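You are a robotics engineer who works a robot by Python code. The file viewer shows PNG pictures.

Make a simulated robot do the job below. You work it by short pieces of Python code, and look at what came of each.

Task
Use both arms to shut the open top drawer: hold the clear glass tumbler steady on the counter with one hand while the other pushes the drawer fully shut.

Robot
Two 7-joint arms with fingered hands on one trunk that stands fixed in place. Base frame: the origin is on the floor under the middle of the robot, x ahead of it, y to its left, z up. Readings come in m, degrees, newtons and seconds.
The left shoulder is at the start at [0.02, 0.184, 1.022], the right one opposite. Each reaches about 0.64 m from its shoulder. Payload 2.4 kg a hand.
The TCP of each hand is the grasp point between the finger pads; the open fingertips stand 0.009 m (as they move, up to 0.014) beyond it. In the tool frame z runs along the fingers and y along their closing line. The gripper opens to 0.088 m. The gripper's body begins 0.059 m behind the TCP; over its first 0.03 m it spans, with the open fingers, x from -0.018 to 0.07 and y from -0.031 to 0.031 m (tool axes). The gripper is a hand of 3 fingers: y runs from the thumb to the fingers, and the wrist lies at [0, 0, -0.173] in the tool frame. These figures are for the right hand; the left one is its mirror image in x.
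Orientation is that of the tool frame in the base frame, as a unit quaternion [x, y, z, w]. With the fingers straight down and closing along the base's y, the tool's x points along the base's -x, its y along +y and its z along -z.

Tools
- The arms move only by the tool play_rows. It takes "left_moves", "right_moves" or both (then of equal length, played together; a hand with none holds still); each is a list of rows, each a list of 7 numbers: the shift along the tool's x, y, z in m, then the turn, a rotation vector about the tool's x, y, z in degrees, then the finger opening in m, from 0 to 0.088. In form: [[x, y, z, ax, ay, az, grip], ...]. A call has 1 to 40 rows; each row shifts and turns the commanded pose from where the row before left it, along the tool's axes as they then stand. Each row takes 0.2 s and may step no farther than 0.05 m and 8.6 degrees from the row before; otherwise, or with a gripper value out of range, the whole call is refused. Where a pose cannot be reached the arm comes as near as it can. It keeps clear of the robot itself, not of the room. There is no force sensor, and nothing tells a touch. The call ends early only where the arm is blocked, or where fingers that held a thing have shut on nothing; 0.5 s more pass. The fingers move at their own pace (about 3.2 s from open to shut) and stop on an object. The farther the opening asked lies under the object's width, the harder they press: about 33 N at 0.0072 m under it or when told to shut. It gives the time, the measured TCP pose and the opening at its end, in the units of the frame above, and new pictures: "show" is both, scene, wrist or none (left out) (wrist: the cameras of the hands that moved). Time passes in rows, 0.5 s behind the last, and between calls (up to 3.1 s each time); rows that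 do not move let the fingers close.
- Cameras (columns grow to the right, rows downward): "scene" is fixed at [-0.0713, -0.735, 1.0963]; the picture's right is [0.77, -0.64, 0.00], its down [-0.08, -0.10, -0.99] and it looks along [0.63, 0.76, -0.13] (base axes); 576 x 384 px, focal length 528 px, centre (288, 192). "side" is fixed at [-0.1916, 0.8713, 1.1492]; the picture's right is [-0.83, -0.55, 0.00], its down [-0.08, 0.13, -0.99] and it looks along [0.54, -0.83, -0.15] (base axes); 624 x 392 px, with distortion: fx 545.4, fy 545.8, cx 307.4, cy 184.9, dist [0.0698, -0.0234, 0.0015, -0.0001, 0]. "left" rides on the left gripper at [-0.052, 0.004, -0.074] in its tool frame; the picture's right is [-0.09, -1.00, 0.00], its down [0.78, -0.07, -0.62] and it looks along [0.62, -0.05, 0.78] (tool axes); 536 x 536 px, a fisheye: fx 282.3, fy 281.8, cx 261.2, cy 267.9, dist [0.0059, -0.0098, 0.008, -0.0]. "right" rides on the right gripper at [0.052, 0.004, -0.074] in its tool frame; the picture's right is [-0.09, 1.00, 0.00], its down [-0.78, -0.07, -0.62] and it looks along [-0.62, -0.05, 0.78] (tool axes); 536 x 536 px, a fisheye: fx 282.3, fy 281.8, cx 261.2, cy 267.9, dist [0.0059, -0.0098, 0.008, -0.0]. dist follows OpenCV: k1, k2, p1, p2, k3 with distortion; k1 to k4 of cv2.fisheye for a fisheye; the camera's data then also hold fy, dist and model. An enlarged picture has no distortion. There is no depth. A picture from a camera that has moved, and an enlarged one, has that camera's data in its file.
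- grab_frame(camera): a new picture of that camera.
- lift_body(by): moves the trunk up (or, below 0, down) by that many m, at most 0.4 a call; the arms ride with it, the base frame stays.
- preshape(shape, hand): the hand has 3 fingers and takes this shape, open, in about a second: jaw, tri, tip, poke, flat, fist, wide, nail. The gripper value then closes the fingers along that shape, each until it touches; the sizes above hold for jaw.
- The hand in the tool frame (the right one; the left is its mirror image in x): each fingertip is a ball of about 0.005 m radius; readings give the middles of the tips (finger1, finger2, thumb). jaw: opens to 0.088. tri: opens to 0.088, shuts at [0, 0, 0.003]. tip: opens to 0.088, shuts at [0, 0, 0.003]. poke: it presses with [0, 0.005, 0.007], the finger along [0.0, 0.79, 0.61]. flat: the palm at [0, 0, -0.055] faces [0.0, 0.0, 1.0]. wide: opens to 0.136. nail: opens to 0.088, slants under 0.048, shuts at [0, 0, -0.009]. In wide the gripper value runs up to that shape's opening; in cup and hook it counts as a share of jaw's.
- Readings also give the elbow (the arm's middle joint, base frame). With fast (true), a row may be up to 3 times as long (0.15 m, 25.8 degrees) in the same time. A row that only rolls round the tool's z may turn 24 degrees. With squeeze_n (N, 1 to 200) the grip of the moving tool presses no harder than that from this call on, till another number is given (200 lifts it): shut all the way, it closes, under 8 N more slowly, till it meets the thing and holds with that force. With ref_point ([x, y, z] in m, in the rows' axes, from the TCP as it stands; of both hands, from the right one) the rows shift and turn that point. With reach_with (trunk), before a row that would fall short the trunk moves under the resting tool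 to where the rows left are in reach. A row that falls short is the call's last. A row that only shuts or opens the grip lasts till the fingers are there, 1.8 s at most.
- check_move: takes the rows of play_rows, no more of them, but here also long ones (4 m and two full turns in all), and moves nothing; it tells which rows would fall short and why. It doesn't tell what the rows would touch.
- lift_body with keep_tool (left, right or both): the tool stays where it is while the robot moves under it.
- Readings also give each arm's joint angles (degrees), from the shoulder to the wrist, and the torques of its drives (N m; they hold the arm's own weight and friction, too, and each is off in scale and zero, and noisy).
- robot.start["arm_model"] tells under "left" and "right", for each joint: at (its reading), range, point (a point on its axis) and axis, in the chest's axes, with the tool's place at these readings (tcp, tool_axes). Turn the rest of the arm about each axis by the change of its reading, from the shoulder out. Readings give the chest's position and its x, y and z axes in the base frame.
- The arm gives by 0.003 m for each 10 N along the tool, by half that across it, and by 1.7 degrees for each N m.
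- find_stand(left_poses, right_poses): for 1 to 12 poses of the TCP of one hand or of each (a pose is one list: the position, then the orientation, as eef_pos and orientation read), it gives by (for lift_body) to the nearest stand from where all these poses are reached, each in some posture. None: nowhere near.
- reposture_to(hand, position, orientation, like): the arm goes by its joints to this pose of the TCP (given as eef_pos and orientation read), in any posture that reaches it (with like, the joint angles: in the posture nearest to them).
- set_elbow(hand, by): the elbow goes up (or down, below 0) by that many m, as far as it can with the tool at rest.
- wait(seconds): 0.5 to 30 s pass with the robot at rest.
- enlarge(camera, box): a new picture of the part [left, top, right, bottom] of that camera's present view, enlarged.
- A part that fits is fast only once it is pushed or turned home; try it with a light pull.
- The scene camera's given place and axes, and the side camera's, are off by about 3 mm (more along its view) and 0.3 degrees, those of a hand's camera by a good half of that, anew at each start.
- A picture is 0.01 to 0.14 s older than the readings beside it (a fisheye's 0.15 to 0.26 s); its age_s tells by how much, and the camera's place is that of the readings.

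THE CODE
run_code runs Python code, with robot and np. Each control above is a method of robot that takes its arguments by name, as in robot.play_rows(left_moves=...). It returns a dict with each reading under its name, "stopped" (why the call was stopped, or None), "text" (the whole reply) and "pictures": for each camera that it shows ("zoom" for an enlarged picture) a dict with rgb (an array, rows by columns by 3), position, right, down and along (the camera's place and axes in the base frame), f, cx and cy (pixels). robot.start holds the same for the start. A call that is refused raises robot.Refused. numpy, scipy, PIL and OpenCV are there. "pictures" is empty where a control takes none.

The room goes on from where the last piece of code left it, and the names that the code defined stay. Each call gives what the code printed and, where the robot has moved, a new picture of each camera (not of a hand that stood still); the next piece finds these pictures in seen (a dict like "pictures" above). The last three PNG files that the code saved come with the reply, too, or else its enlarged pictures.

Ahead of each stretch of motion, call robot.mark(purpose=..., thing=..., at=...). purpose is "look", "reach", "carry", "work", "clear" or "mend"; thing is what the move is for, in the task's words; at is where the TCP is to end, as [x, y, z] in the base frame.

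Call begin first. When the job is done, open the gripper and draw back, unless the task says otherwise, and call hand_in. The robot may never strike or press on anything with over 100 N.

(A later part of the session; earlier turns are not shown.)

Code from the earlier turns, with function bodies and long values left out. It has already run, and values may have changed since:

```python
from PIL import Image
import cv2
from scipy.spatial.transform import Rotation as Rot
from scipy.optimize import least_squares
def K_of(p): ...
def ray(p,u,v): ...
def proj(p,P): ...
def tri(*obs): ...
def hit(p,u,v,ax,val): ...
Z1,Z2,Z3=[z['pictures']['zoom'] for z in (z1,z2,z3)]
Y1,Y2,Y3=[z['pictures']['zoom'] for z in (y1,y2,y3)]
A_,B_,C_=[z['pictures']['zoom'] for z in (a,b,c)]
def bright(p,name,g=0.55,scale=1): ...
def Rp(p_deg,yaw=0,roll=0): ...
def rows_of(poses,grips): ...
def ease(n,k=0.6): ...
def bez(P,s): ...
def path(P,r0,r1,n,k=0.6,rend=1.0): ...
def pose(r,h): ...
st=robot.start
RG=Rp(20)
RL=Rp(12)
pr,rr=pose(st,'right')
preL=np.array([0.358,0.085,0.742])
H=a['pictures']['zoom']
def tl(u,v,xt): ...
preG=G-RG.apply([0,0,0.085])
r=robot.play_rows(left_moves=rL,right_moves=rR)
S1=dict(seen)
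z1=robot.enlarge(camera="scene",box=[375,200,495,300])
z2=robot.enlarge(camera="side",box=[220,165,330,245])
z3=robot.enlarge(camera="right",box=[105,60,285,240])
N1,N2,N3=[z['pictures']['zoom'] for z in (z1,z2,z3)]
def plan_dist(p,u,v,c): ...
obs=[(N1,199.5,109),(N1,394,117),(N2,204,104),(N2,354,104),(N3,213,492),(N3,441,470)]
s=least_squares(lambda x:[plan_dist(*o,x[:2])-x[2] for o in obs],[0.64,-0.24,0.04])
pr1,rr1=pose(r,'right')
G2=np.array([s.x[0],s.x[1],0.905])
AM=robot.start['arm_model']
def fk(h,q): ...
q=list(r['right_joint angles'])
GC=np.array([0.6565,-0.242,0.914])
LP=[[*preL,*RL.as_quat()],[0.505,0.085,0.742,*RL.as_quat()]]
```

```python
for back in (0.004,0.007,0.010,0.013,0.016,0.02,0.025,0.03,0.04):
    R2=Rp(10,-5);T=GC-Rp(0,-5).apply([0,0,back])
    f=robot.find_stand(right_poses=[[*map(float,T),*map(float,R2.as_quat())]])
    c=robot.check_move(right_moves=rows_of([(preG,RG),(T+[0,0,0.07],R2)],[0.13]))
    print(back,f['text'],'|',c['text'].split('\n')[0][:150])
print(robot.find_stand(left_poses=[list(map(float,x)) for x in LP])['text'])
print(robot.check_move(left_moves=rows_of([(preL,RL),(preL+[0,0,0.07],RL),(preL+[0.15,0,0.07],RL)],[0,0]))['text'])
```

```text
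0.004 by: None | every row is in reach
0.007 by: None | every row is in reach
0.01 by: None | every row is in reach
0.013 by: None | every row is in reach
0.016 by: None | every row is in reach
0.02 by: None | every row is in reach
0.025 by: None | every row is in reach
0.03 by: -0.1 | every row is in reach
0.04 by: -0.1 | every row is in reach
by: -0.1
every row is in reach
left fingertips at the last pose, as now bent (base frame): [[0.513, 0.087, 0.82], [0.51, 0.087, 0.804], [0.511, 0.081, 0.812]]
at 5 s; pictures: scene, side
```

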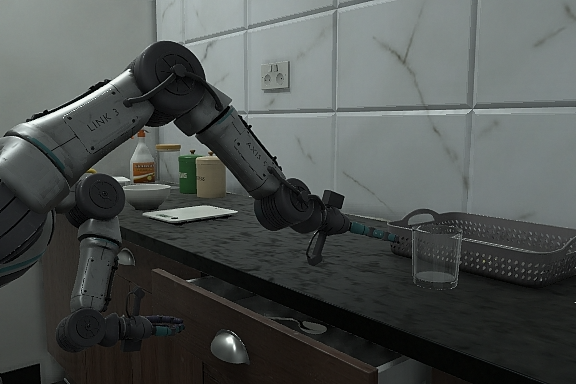

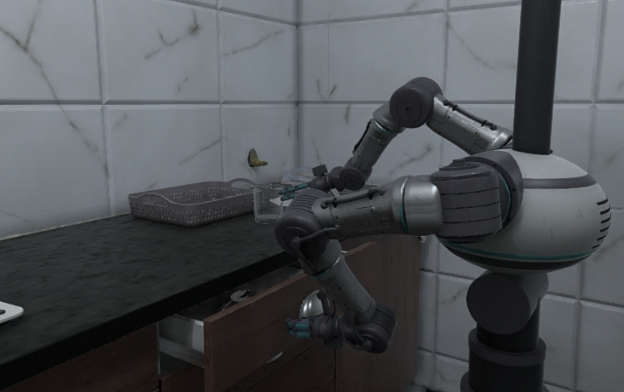

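```python
R2=Rp(10,-5);T2=GC-Rp(0,-5).apply([0,0,0.009])
robot.mark(purpose="reach",thing="clear glass tumbler",at=T2.tolist())
r=robot.lift_body(by=-0.07,keep_tool="both")
print(r['text'])
a=robot.enlarge(camera="scene",box=[270,170,480,310]);E1=a['pictures']['zoom'];bright(E1,'a.png',0.6,2)
```

```text
t: 6.3
left_eef_pos: [0.3576, 0.0847, 0.7436]
left_orientation: [-0.001, 0.776, -0.002, 0.63]
left_finger_gap: 0.0
left_shape: jaw
left_fingertips: [[-0.0084, -0.0033, 0.0014], [0.0077, -0.0035, 0.0013], [0.0002, 0.0056, -0.001]]
left_joint angles: [96.1, 7.1, 31.8, 124.5, 3.6, 105.6, 58.9]
left_joint torques: [5.69, 0.36, 1.28, 0.23, -0.29, 0.21, 0.04]
left_elbow: [0.2599, 0.1999, 0.955]
right_eef_pos: [0.5394, -0.1922, 0.9335]
right_orientation: [0.001, 0.82, 0.0, 0.572]
right_finger_gap: 0.1356
right_shape: wide
right_fingertips: [[0.008, 0.0729, -0.0128], [-0.0079, 0.0737, -0.013], [0.0001, -0.0724, -0.0139]]
right_joint angles: [139.8, -7.1, -9.1, 91.7, -16.3, 22.4, -65.1]
right_joint torques: [6.64, -0.02, -1.25, -2.95, 0.11, 0.21, 0.04]
right_elbow: [0.1934, -0.1582, 1.1153]
trunk travel left (down, up): [-0.165, 0.665]
chest position: [-0.0003, 0.0013, 0.9519]
chest axes: [[1.0, 0.0, -0.0003], [0.0, 1.0, 0.0], [0.0003, 0.0, 1.0]]
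at 7 s; pictures: scene, side, a.png
```

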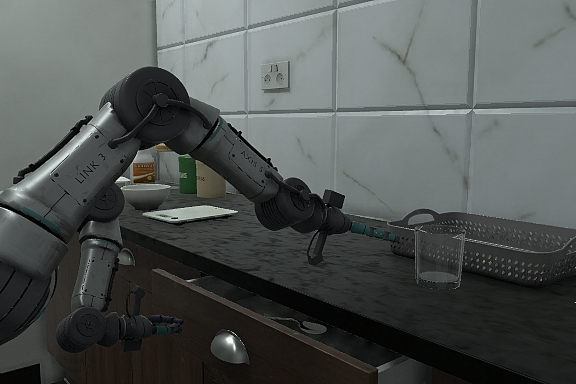

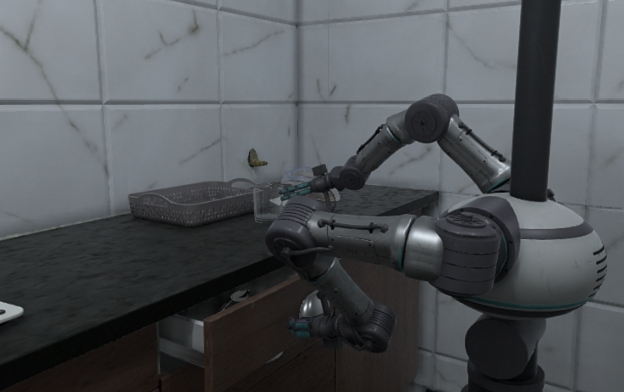

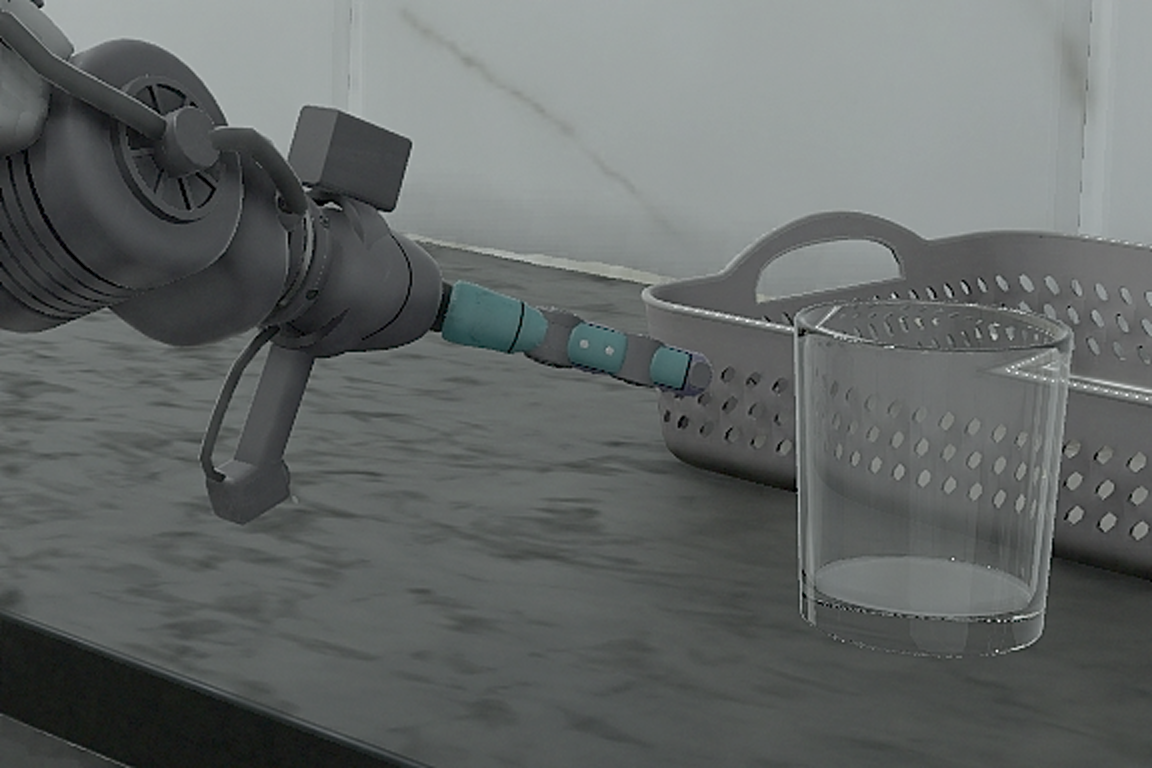

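```python
z1=robot.enlarge(camera="scene",box=[375,200,495,300])
z2=robot.enlarge(camera="side",box=[220,165,330,245])
z3=robot.enlarge(camera="right",box=[105,60,285,240])
M1,M2,M3=[z['pictures']['zoom'] for z in (z1,z2,z3)]
bright(M1,'a.png',0.7);bright(M2,'b.png',0.7);bright(M3,'c.png',0.7)
pr1,rr1=pose(r,'right')
print('cam corner',rr1.inv().apply(hit(E1,242/2,523/2,1,pr1[1]-0.006)-pr1))
print(proj(M1,hit(E1,795/2,320/2,2,0.93)),proj(M1,hit(E1,1073/2,332/2,2,0.93)))
```

```text
cam corner [ 0.07232531 -0.0062293  -0.09665912]
[[210.95804021 108.93645741]] [[405.51649599 117.33074836]]
at 9 s; pictures: a.png, b.png, c.png
```

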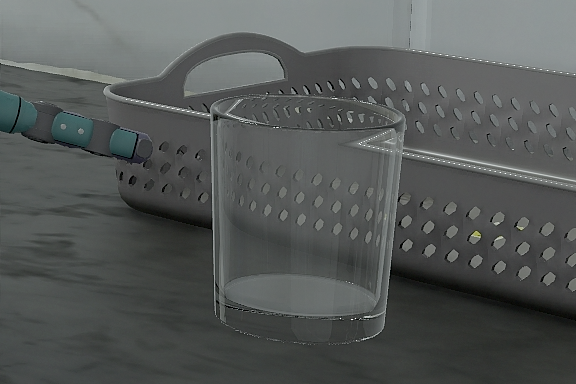

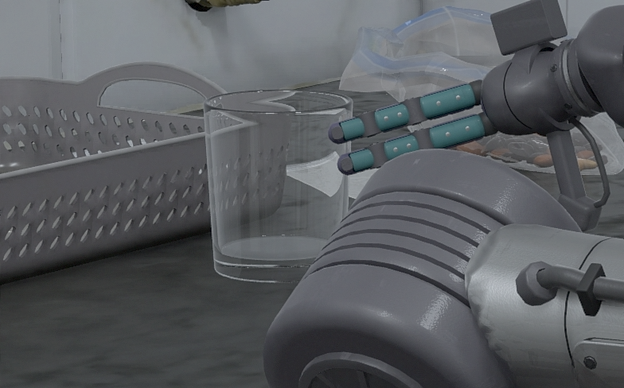

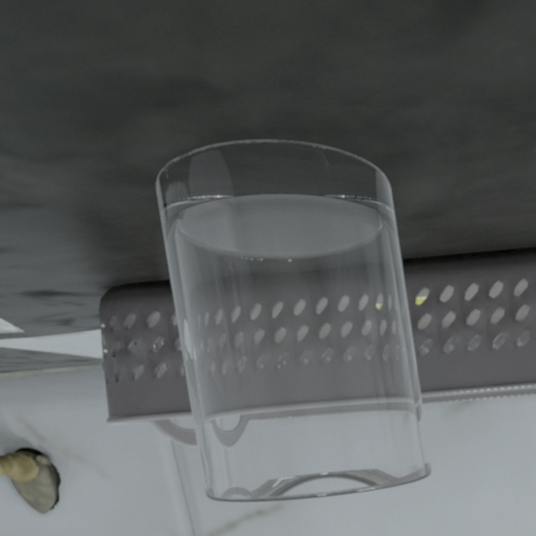

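```python
def adj(p,x):
    q=dict(p);Rm=np.array([p['right'],p['down'],p['along']]).T
    q['position']=np.array(p['position'])+Rm@x[:3]
    Rn=Rm@Rot.from_rotvec(x[3:6]).as_matrix();q['right'],q['down'],q['along']=Rn.T;return q
tips=[pr1+rr1.apply(t) for t in r['right_fingertips']]
tips0=[pr+rr.apply(t) for t in st['right_fingertips']]
fr=robot.grab_frame(camera='right')['pictures']['right']
def perp(p,u,v,X):
    o,d=ray(p,u,v);w=X-o;return w-d*(w@d)
def res(x):
    a,b,c=x[:6],x[6:12],x[12:18];g0=x[18:20];g1=x[20:22];zr,zi,rad=x[22:25]
    e=[]
    for k,sg in ((a,1),(b,1),(c,0.6)): e+=list(k[:3]/(sg*np.array([.003,.003,.005])))+list(k[3:]/(sg*np.radians(.3)))
    for p,k,u,v,X,s in [(Z1,a,277,106,[*g0,zr],.0006),(Z2,b,288.5,122,[*g0,zr],.0006),(Z3,c,240.5,319,[*g0,zr],.0015),
        (Z1,a,271,288,[*g0,zi],.0006),(Z2,b,289.5,277,[*g0,zi],.0006),(Z3,c,213,175,[*g0,zi],.0015),
        (M1,a,308.5,113,[*g1,zr],.0006),(M2,b,278.5,102,[*g1,zr],.0006),(M3,c,318.5,483,[*g1,zr],.001),
        (M1,a,300,295,[*g1,zi],.0006),(M2,b,279.5,249,[*g1,zi],.0006),(M3,c,280,228,[*g1,zi],.001),
        (M1,a,140,149,tips[2],.001),(M2,b,349,164,tips[0],.001),(M2,b,340,133,tips[1],.001),
        (H,a,403,320,tips0[2],.001),(H,a,191.5,335,tips0[0],.001),
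        (fr,c,491,246,tips[0],.001),(fr,c,53,294,tips[2],.001)]:
        e+=list(perp(adj(p,k),u,v,np.array(X))/s)
    for p,k,u,v in [(M1,a,211,109),(M1,a,405.5,117),(M2,b,204,102),(M2,b,353,102),(M3,c,206,493),(M3,c,431,470)]:
        e.append((plan_dist(adj(p,k),u,v,g1)-rad)/.0006)
    return np.array(e)
x0=np.r_[np.zeros(18),.618,-.191,.66,-.245,.932,.852,.0405]
s=least_squares(res,x0,x_scale=1e-3,diff_step=None);CAL=dict(scene=s.x[:6],side=s.x[6:12],right=s.x[12:18])
print(s.x[:18].reshape(3,6).round(4));print(s.x[18:].round(4),2*s.cost)
print(np.sqrt(np.diag(np.linalg.inv(s.jac.T@s.jac)))[18:].round(4))
sc=lambda p:adj(p,CAL['scene']);sd=lambda p:adj(p,CAL['side'])
print('counter',tri((sc(Z1),272,314),(sd(Z2),289.5,296)))
TL=tri((sc(Y1),39,179),(sd(Y2),153,234));TR=tri((sc(Y1),432,363),(sd(Y2),510,65));print(TL,TR)
print('face',hit(sd(A_),158,345,1,TL[0][1]),hit(sc(Y1),131,345,1,TL[0][1]+.002),hit(sd(Y2),420,254,1,TR[0][1]-.002))
print('dist from shoulder',np.linalg.norm(s.x[20:22]-[.0198,-.1843]))
```

```text
[[-0.0006 -0.0025 -0.006   0.0014  0.0013 -0.0042]
 [-0.0003  0.0003  0.0001 -0.0002  0.0028 -0.0016]
 [-0.0006 -0.0021  0.006  -0.0026  0.0004  0.0012]]
[ 0.616  -0.1935  0.6619 -0.2455  0.9324  0.852   0.0398] 20.87885437879151
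[0.0009 0.0008 0.0009 0.0008 0.0006 0.0007 0.0003]
counter (array([ 0.6166, -0.1942,  0.841 ]), [0.0007, 0.0007])
(array([0.3912, 0.2597, 0.8023]), [0.0009, 0.0009]) (array([ 0.3914, -0.3364,  0.8027]), [0.0005, 0.0005])
face [0.5115 0.2597 0.6718] [0.5094 0.2617 0.5648] [ 0.51   -0.3384  0.5424]
dist from shoulder 0.6450399247987546
at 11 s; pictures: none, as the robot has not moved
```

```python
GC=np.array([0.6615,-0.246,0.913]);yaw=-5.5
R2=Rp(8,yaw);T2=GC-Rp(0,yaw).apply([0,0,0.0125])
print('wrist dist',np.linalg.norm(T2+R2.apply([0,0,-.173])-[.0198,-.1843,0.9515]))
n=12
P2=path([preG,[0.555,-0.234,0.920],[0.615,-0.2415,0.914],T2],RG,R2,n,k=0.75,rend=0.8)
grips=np.linspace(0.135,0.108,n+1)[1:]
ok=True
for (p,q),g in zip(P2[1:],grips):
    W=p+q.apply([[0,g/2+.005,0.003],[0,-g/2-.005,0.003]]);cl=np.linalg.norm(W[:,:2]-GC[:2],axis=1)-0.046
    cz=(p+q.apply([0.072,0,-0.09]))[2]-0.841
    print(p.round(3),cl.round(3),cz.round(3));ok&=cl.min()>0.008 and cz>0.01
rows=rows_of(P2,grips);c=robot.check_move(right_moves=rows);print(c['text'])
if ok and c['text'].startswith('every'):
    robot.mark(purpose="reach",thing="clear glass tumbler",at=T2.tolist())
    r=robot.play_rows(right_moves=rows);print(r['text'],T2)
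    a=robot.enlarge(camera="scene",box=[345,195,495,300]);E1=a['pictures']['zoom'];bright(E1,'a.png',0.6,2)
```

```text
wrist dist 0.4610687006538854
[ 0.54  -0.195  0.933] [0.124 0.075] 0.054
[ 0.544 -0.203  0.93 ] [0.115 0.072] 0.05
[ 0.551 -0.211  0.927] [0.103 0.068] 0.044
[ 0.561 -0.219  0.924] [0.089 0.062] 0.038
[ 0.573 -0.227  0.921] [0.073 0.055] 0.032
[ 0.587 -0.233  0.919] [0.058 0.046] 0.027
[ 0.602 -0.237  0.917] [0.043 0.037] 0.022
[ 0.616 -0.24   0.915] [0.032 0.029] 0.017
[ 0.629 -0.242  0.914] [0.024 0.023] 0.014
[ 0.638 -0.244  0.913] [0.019 0.018] 0.014
[ 0.645 -0.244  0.913] [0.016 0.016] 0.013
[ 0.649 -0.245  0.913] [0.014 0.014] 0.013
every row is in reach
right fingertips at the last pose, as now bent (base frame): [[0.642, -0.17, 0.906], [0.644, -0.171, 0.922], [0.628, -0.316, 0.914]]
t: 16.6
left_eef_pos: [0.3584, 0.0844, 0.7428]
left_orientation: [-0.001, 0.776, -0.002, 0.63]
left_finger_gap: 0.0
left_shape: jaw
left_fingertips: [[-0.0075, 0.0014, 0.0046], [0.0079, 0.0011, 0.0034], [-0.0006, -0.0087, 0.0029]]
left_joint angles: [95.9, 7.1, 31.7, 124.4, 3.6, 105.6, 58.9]
left_joint torques: [6.04, 0.77, 1.53, 0.48, -0.2, 0.19, 0.0]
left_elbow: [0.2604, 0.1988, 0.9559]
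right_eef_pos: [0.6485, -0.2442, 0.9111]
right_orientation: [0.034, 0.755, -0.029, 0.655]
right_finger_gap: 0.1177
right_shape: wide
right_fingertips: [[0.0082, 0.0596, -0.0025], [-0.0075, 0.0601, -0.0024], [0.0005, -0.0466, 0.002]]
right_joint angles: [99.8, 2.9, -13.4, 25.0, -13.2, 7.2, -64.3]
right_joint torques: [9.03, 0.34, -0.18, -3.66, -0.03, 0.12, 0.08]
right_elbow: [0.2586, -0.2023, 0.9664]
right joints allow a turn about the tool's z of: [360.0, -250.0]
trunk travel left (down, up): [-0.165, 0.665]
chest position: [-0.0002, 0.0013, 0.952]
chest axes: [[1.0, 0.0, -0.0003], [0.0, 1.0, 0.0], [0.0003, 0.0, 1.0]] [ 0.64905755 -0.24480193  0.913     ]
at 17 s; pictures: scene, right, side, a.png
```

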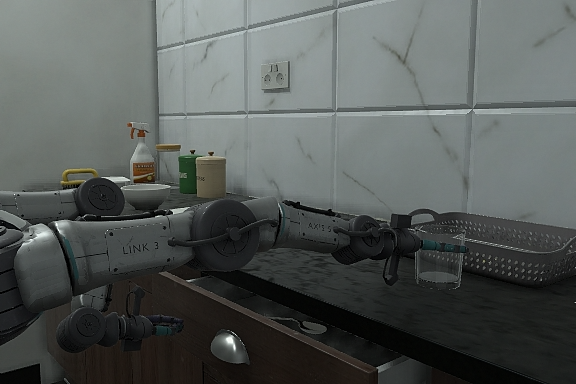

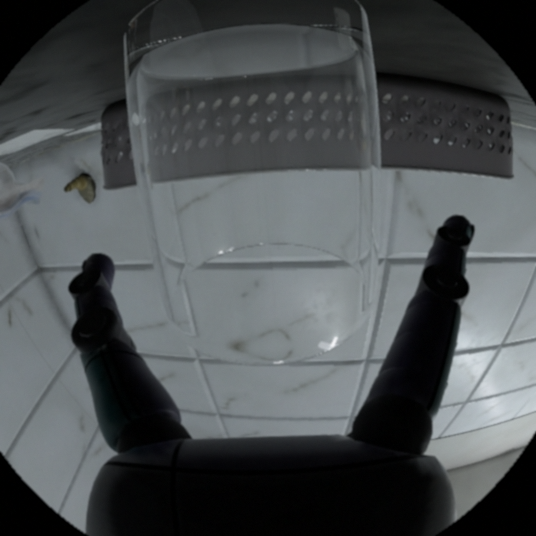

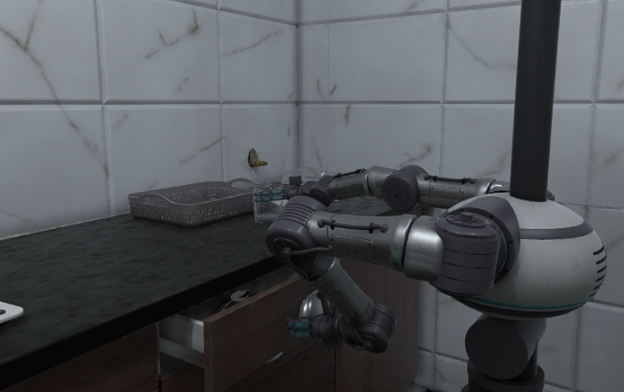

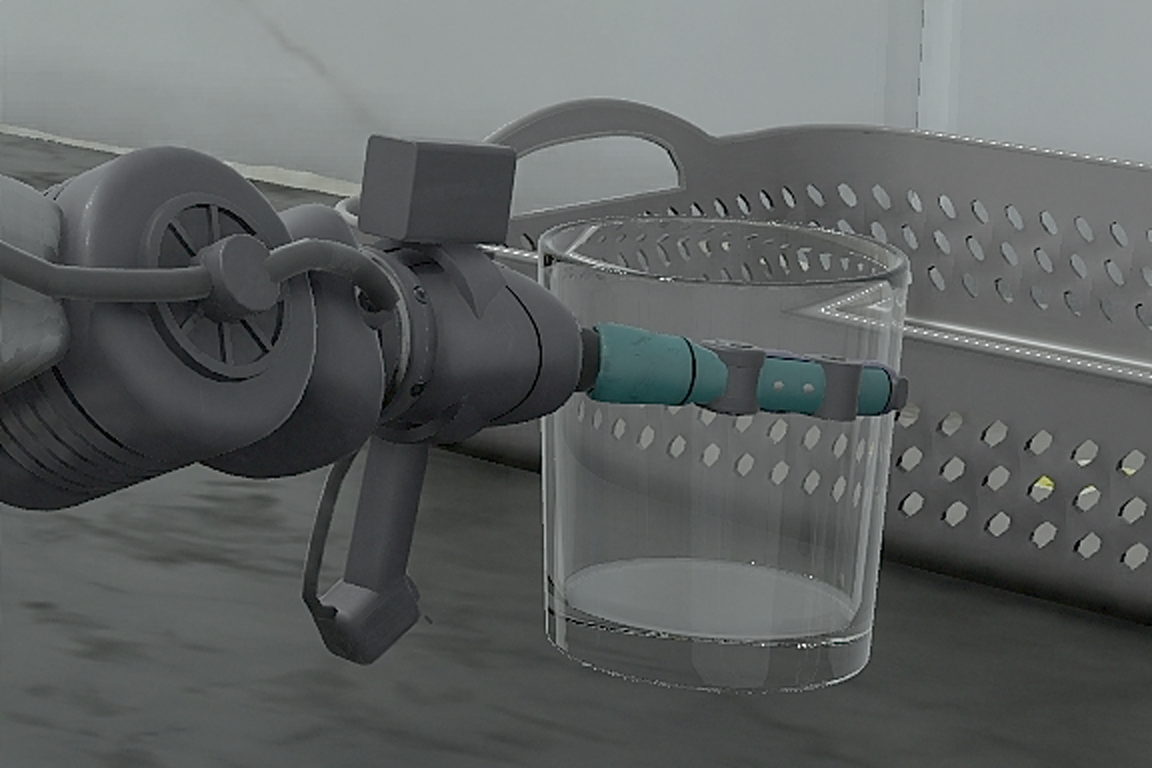

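```python
g=robot.grab_frame(camera='right');fr=g['pictures']['right'];print(g['text'])
pr2,rr2=pose(r,'right');fc=adj(fr,CAL['right'])
im=(255*(fr['rgb']/255.)**0.6).astype(np.uint8);im=cv2.resize(im,None,fx=2,fy=2,interpolation=cv2.INTER_CUBIC)
th=np.linspace(0,2*np.pi,40)
for z,rad in ((0.9324,0.040),(0.911,0.039),(0.841,0.035)):
    for u,v in proj(fc,np.c_[GC[0]+rad*np.cos(th),GC[1]+rad*np.sin(th),z+0*th]): cv2.circle(im,(int(2*u),int(2*v)),1,(255,0,0),-1)
for u,v in proj(fc,[pr2+rr2.apply(t) for t in r['right_fingertips']]): cv2.circle(im,(int(2*u),int(2*v)),3,(0,255,0),-1)
Image.fromarray(im).save('a.png')
```

```text
taken
at 19 s; pictures: a.png
```

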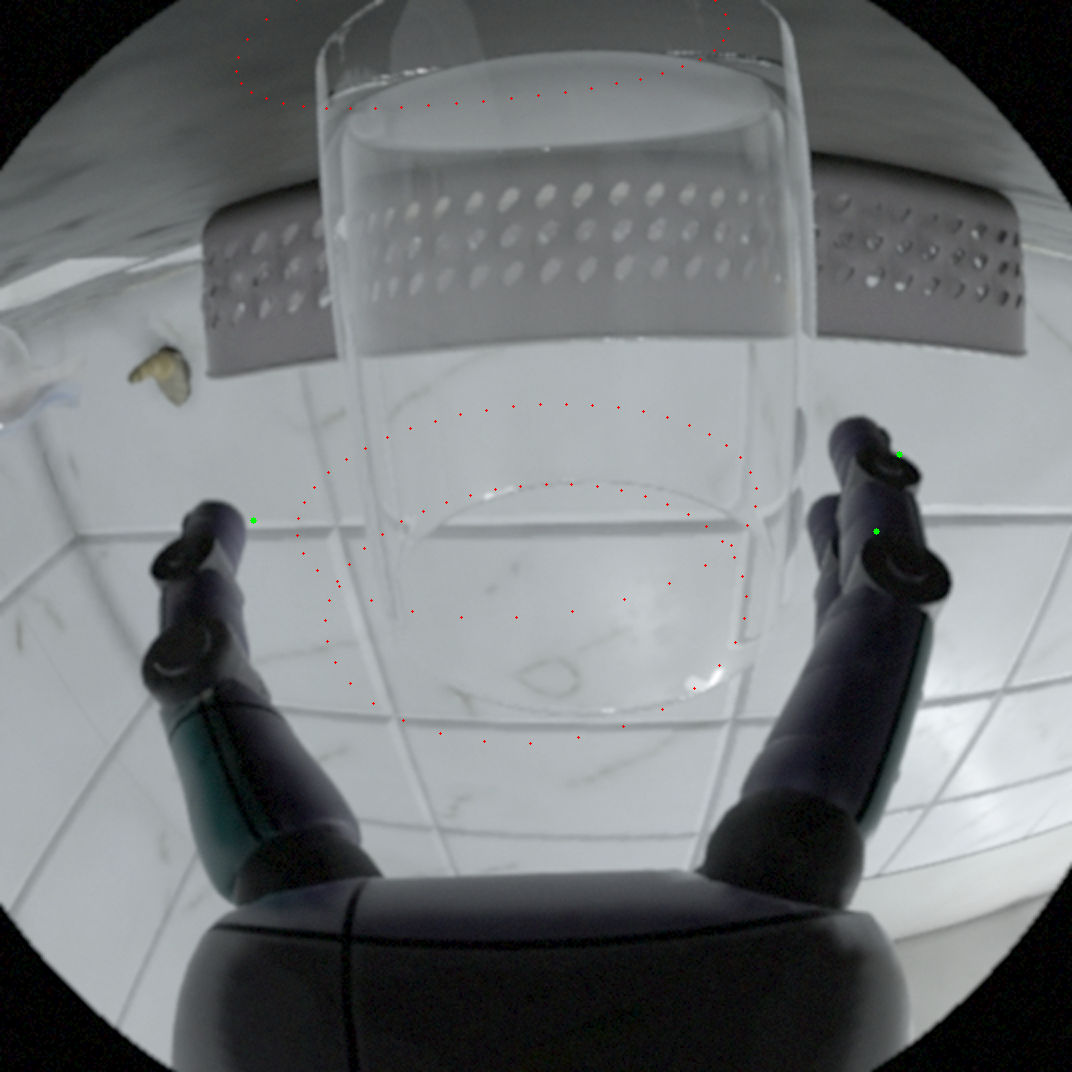

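```python
frs=[robot.grab_frame(camera='right') for i in range(3)]
print(frs[0].keys())
Image.fromarray(np.hstack([(255*(f['pictures']['right']['rgb']/255.)**0.6).astype(np.uint8) for f in frs])).save('c.png')
z1=robot.enlarge(camera="scene",box=[375,200,495,300])
z2=robot.enlarge(camera="side",box=[220,165,330,245])
O1,O2=[z['pictures']['zoom'] for z in (z1,z2)]
bright(O1,'a.png',0.7);bright(O2,'b.png',0.7)
```

```text
dict_keys(['stopped', 'text', 'taken', 'pictures'])
at 23 s; pictures: c.png, a.png, b.png
```

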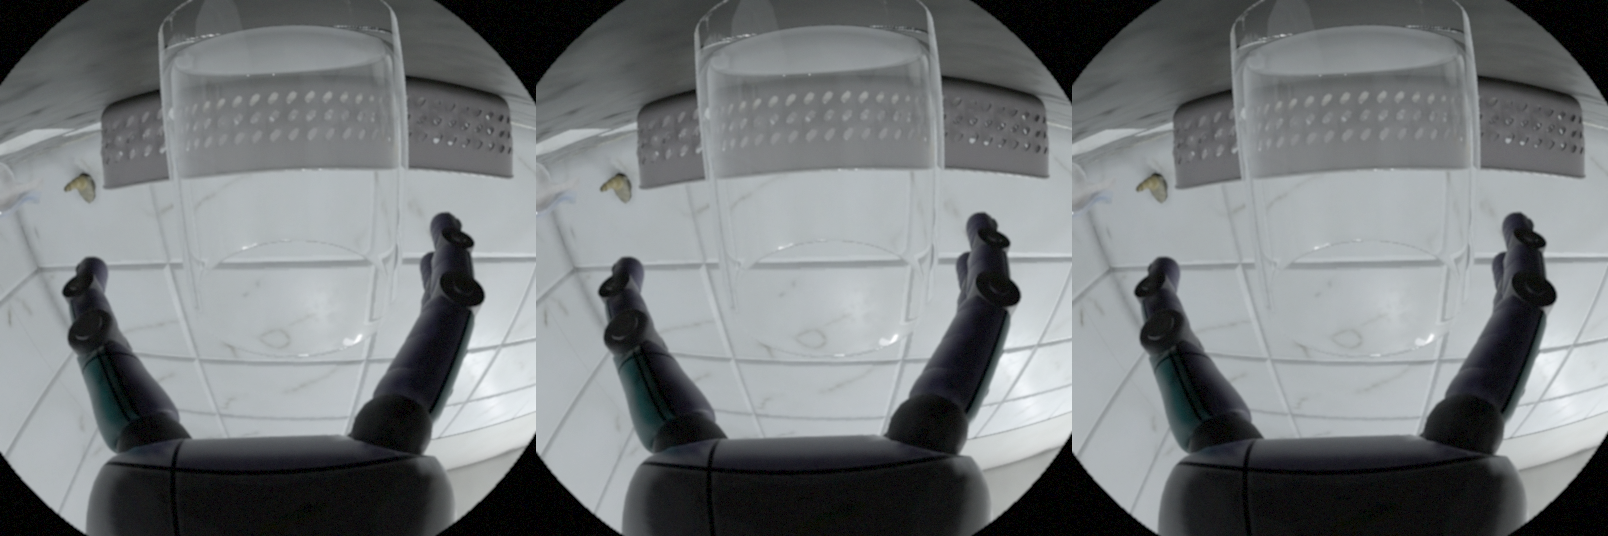

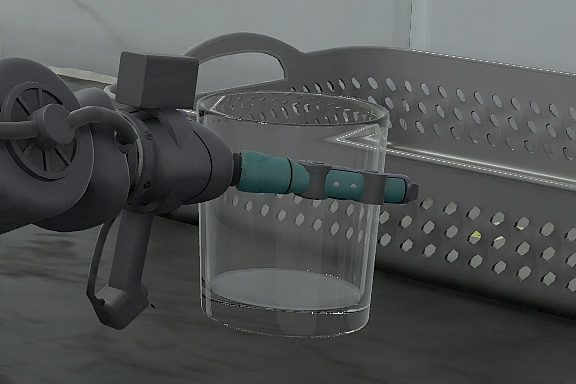

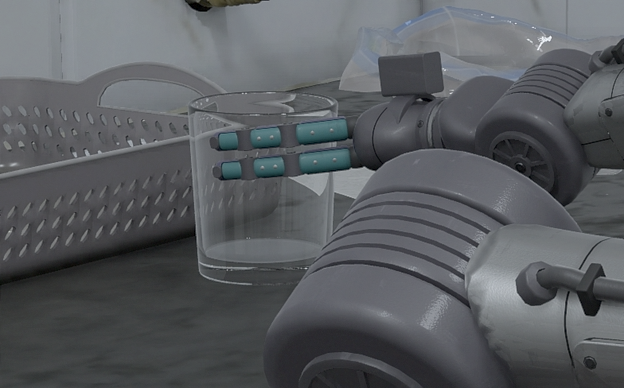

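```python
r=robot.wait(seconds=0.5);print(r['text'])
print('rim',tri((sc(O1),293,108),(sd(O2),264,102.5)),'inner',tri((sc(O1),285,289),(sd(O2),265,251)))
print('before',tri((sc(M1),308.5,113),(sd(M2),278.5,102)))
fr=frs[-1]['pictures']['right'];pr2,rr2=pose(r,'right')
im=(255*(fr['rgb']/255.)**0.6).astype(np.uint8);im=cv2.resize(im,None,fx=2,fy=2,interpolation=cv2.INTER_CUBIC)
fc=adj(fr,CAL['right'])
gc=tri((sc(O1),293,108),(sd(O2),264,102.5))[0]
for z,rad in ((0.9324,0.040),(0.911,0.039),(0.852,0.032),(0.841,0.035)):
    for u,v in proj(fc,np.c_[gc[0]+rad*np.cos(th),gc[1]+rad*np.sin(th),z+0*th]): cv2.circle(im,(int(2*u),int(2*v)),1,(255,0,0),-1)
for u,v in proj(fc,[pr2+rr2.apply(t) for t in r['right_fingertips']]): cv2.circle(im,(int(2*u),int(2*v)),3,(0,255,0),-1)
Image.fromarray(im).save('a.png')
print('glass in tool',rr2.inv().apply([gc[0],gc[1],0.910]-pr2))
```

```text
t: 25.2
left_eef_pos: [0.3584, 0.0844, 0.7428]
left_orientation: [-0.001, 0.776, -0.002, 0.63]
left_finger_gap: 0.0
left_shape: jaw
left_fingertips: [[-0.0077, -0.0056, 0.0019], [0.0081, -0.006, 0.0019], [-0.0002, 0.0012, -0.0035]]
left_joint angles: [95.9, 7.1, 31.7, 124.4, 3.6, 105.6, 58.9]
left_joint torques: [6.08, 0.82, 1.54, 0.54, -0.2, 0.22, 0.0]
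left_elbow: [0.2604, 0.1988, 0.9559]
right_eef_pos: [0.6485, -0.2442, 0.9111]
right_orientation: [0.034, 0.754, -0.03, 0.655]
right_finger_gap: 0.1083
right_shape: wide
right_fingertips: [[0.008, 0.0591, -0.0025], [-0.0079, 0.0583, -0.0028], [0.0, -0.0602, -0.0034]]
right_joint angles: [99.8, 2.9, -13.4, 25.0, -13.3, 7.3, -64.3]
right_joint torques: [9.38, 0.01, -0.38, -3.51, 0.01, 0.15, 0.06]
right_elbow: [0.2586, -0.2023, 0.9664]
trunk travel left (down, up): [-0.165, 0.665]
chest position: [-0.0002, 0.0013, 0.952]
chest axes: [[1.0, 0.0, -0.0003], [0.0, 1.0, 0.0], [0.0003, 0.0, 1.0]]
rim (array([ 0.6647, -0.2363,  0.9327]), [0.0002, 0.0002]) inner (array([ 0.6647, -0.2359,  0.8522]), [0.0001, 0.0001])
before (array([ 0.6622, -0.2458,  0.9321]), [0.0, 0.0])
glass in tool [-0.0010727   0.00933613  0.01541901]
at 25 s; pictures: scene, right, side, a.png
```

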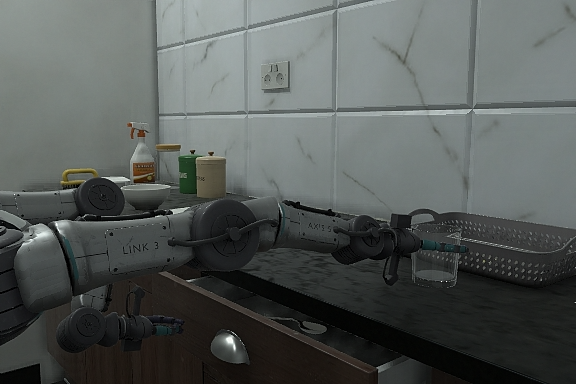

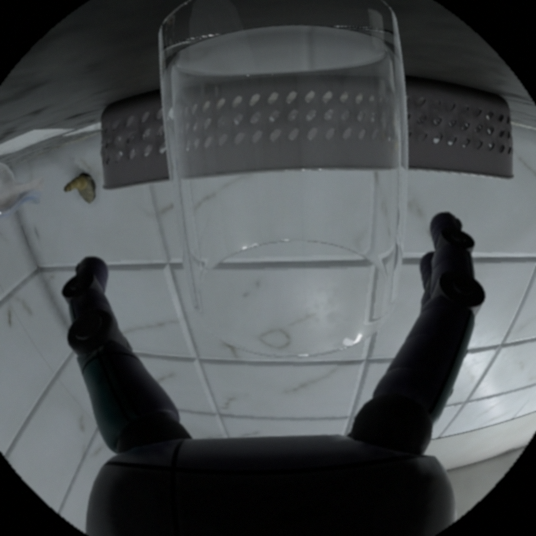

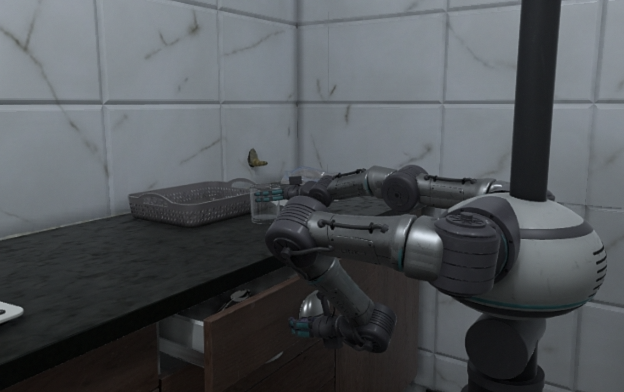

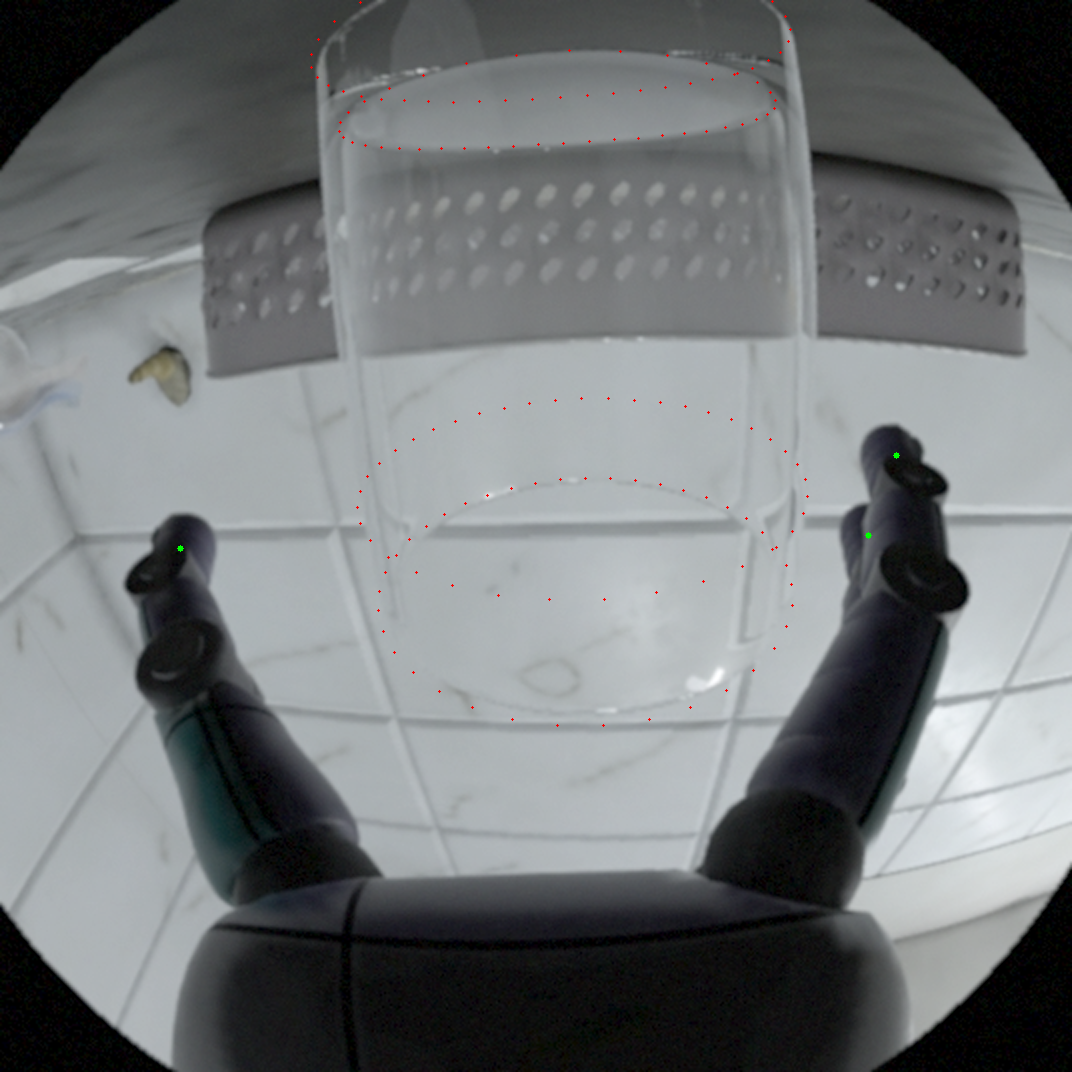

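```python
GC=np.array([0.6649,-0.2364,0.9155]);yaw=-4.6
R3=Rp(6,yaw);T3=GC-Rp(0,yaw).apply([0,0,0.013])
print('wrist dist',np.linalg.norm(T3+R3.apply([0,0,-.173])-[.0198,-.1843,0.9515]))
rows=rows_of(path([T2,T3],R2,R3,4),[0.108]*4);lrows=[[0,0,0,0,0,0,0.016]]*4
c=robot.check_move(right_moves=rows);print(c['text'])
if c['text'].startswith('every'):
    robot.mark(purpose="mend",thing="clear glass tumbler",at=T3.tolist())
    r=robot.play_rows(right_moves=rows,left_moves=lrows,squeeze_n=5);print(r['text'],T3)
def overlay(fr,r,gc,name='a.png'):
    p,q=pose(r,'right');fc=adj(fr,CAL['right'])
    im=(255*(fr['rgb']/255.)**0.6).astype(np.uint8);im=cv2.resize(im,None,fx=2,fy=2,interpolation=cv2.INTER_CUBIC)
    for z,rad in ((0.9324,0.040),(0.852,0.032),(0.841,0.035)):
        for u,v in proj(fc,np.c_[gc[0]+rad*np.cos(th),gc[1]+rad*np.sin(th),z+0*th]): cv2.circle(im,(int(2*u),int(2*v)),1,(255,0,0),-1)
    for u,v in proj(fc,[p+q.apply(t) for t in r['right_fingertips']]): cv2.circle(im,(int(2*u),int(2*v)),3,(0,255,0),-1)
    Image.fromarray(im).save(name);print('glass in tool',q.inv().apply([gc[0],gc[1],p[2]]-p).round(4))
overlay(robot.grab_frame(camera='right')['pictures']['right'],r,gc)
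```

```text
wrist dist 0.46249533686371297
every row is in reach
right fingertips at the last pose, as now bent (base frame): [[0.654, -0.176, 0.907], [0.654, -0.176, 0.923], [0.643, -0.294, 0.915]]
t: 28.9
left_eef_pos: [0.3584, 0.0845, 0.7428]
left_orientation: [-0.001, 0.776, -0.002, 0.63]
left_finger_gap: 0.0178
left_shape: jaw
left_fingertips: [[-0.0086, 0.0143, 0.0033], [0.0085, 0.0139, 0.0044], [0.0, -0.0144, 0.0018]]
left_joint angles: [95.9, 7.1, 31.7, 124.4, 3.6, 105.6, 58.9]
left_joint torques: [6.04, 0.8, 1.5, 0.47, -0.21, 0.19, 0.0]
left_elbow: [0.2604, 0.1988, 0.9559]
right_eef_pos: [0.6511, -0.2352, 0.9143]
right_orientation: [0.033, 0.743, -0.026, 0.668]
right_finger_gap: 0.1083
right_shape: wide
right_fingertips: [[0.008, 0.0591, -0.0025], [-0.0079, 0.0583, -0.0028], [0.0, -0.0602, -0.0034]]
right_joint angles: [97.3, 1.3, -18.2, 21.0, -7.0, 7.3, -64.8]
right_joint torques: [9.52, -0.18, -0.48, -3.3, 0.0, 0.21, 0.07]
right_elbow: [0.2624, -0.1991, 0.9578]
left joints allow a turn about the tool's z of: [260.0, -210.0]
right joints allow a turn about the tool's z of: [360.0, -250.0]
trunk travel left (down, up): [-0.165, 0.665]
chest position: [-0.0002, 0.0014, 0.952]
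chest axes: [[1.0, 0.0, -0.0003], [0.0, 1.0, -0.0001], [0.0003, 0.0001, 1.0]] [ 0.65194187 -0.23535741  0.9155    ]
glass in tool [-0.0014  0.      0.0136]
at 29 s; pictures: scene, right, left, side, a.png
```

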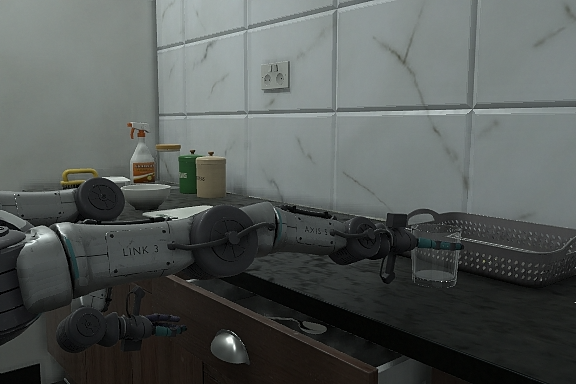

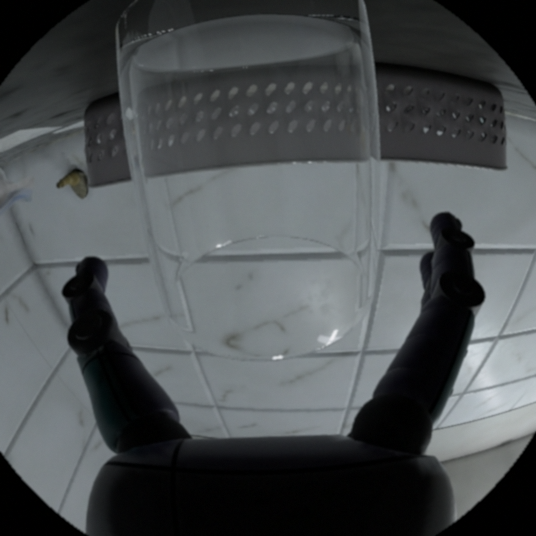

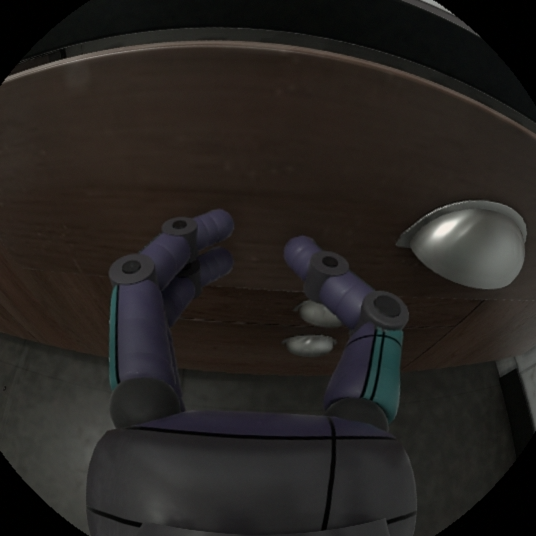

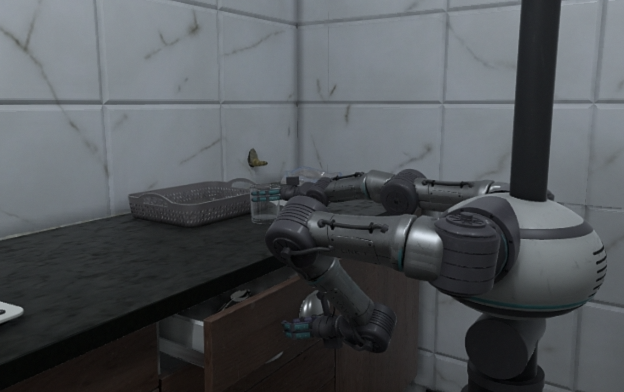

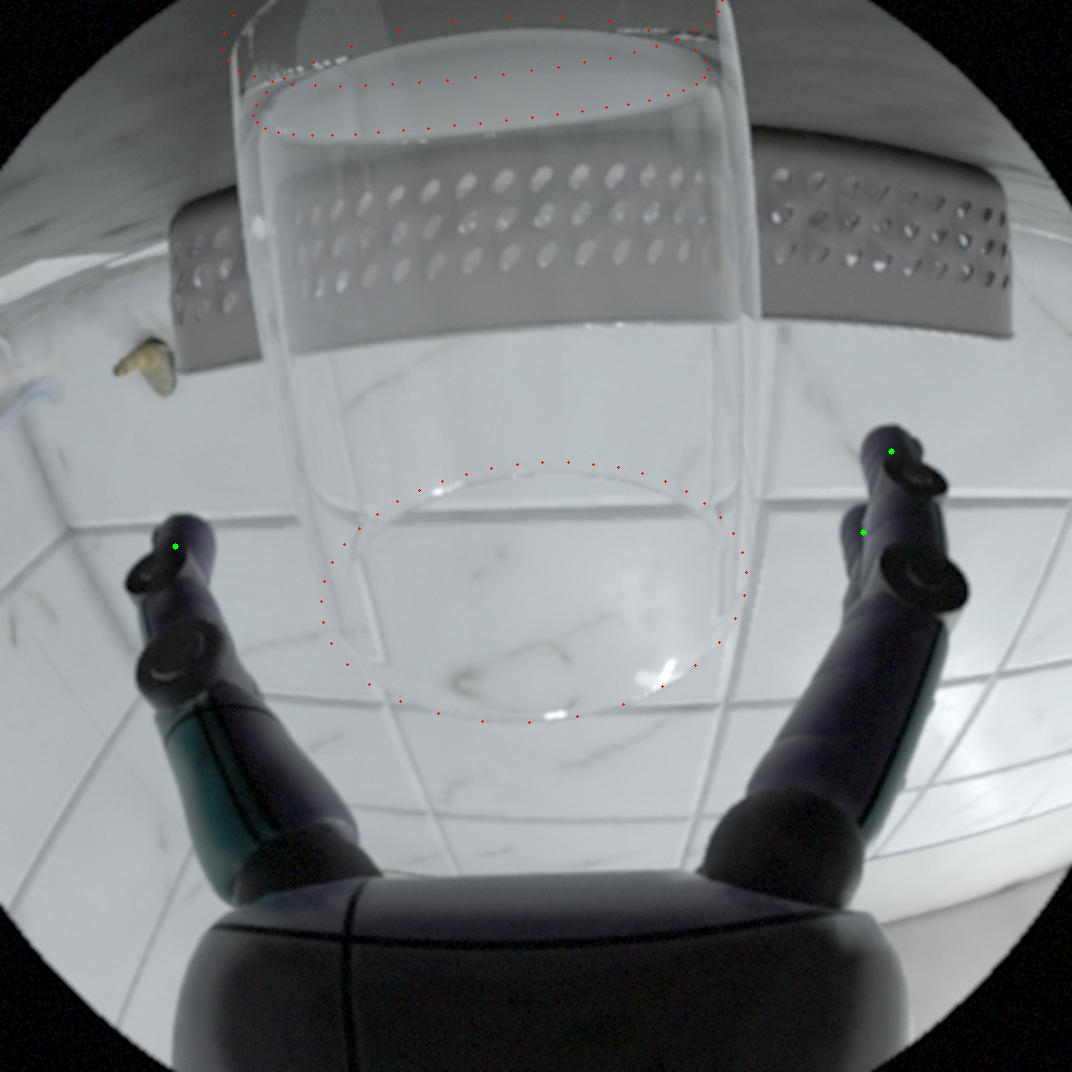

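```python
robot.mark(purpose="reach",thing="clear glass tumbler",at=T3.tolist())
r=robot.play_rows(right_moves=[[0,0,0,0,0,0,0.072]]*3,squeeze_n=5);print(r['text'])
overlay(robot.grab_frame(camera='right')['pictures']['right'],r,gc)
```

```text
t: 30.8
left_eef_pos: [0.3584, 0.0845, 0.7428]
left_orientation: [-0.001, 0.776, -0.002, 0.63]
left_finger_gap: 0.0152
left_shape: jaw
left_fingertips: [[-0.0086, 0.0143, 0.0033], [0.0085, 0.0139, 0.0044], [-0.0001, -0.014, 0.0031]]
left_joint angles: [95.9, 7.1, 31.7, 124.4, 3.6, 105.6, 58.9]
left_joint torques: [6.04, 0.79, 1.53, 0.47, -0.2, 0.17, 0.0]
left_elbow: [0.2604, 0.1988, 0.9559]
right_eef_pos: [0.6512, -0.2351, 0.9141]
right_orientation: [0.033, 0.743, -0.026, 0.668]
right_finger_gap: 0.0694
right_shape: wide
right_fingertips: [[0.0072, 0.0382, 0.0033], [-0.0077, 0.0393, 0.0026], [0.0004, -0.0444, 0.003]]
right_joint angles: [97.3, 1.3, -18.2, 20.9, -7.1, 7.3, -64.8]
right_joint torques: [9.16, 1.17, -0.19, -3.67, -0.04, 0.12, 0.06]
right_elbow: [0.2624, -0.1991, 0.9578]
right joints allow a turn about the tool's z of: [360.0, -250.0]
trunk travel left (down, up): [-0.165, 0.665]
chest position: [-0.0001, 0.0013, 0.952]
chest axes: [[1.0, 0.0, -0.0004], [0.0, 1.0, 0.0], [0.0004, 0.0, 1.0]]
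glass in tool [-0.0014 -0.0001  0.0135]
at 31 s; pictures: scene, right, side, a.png
```

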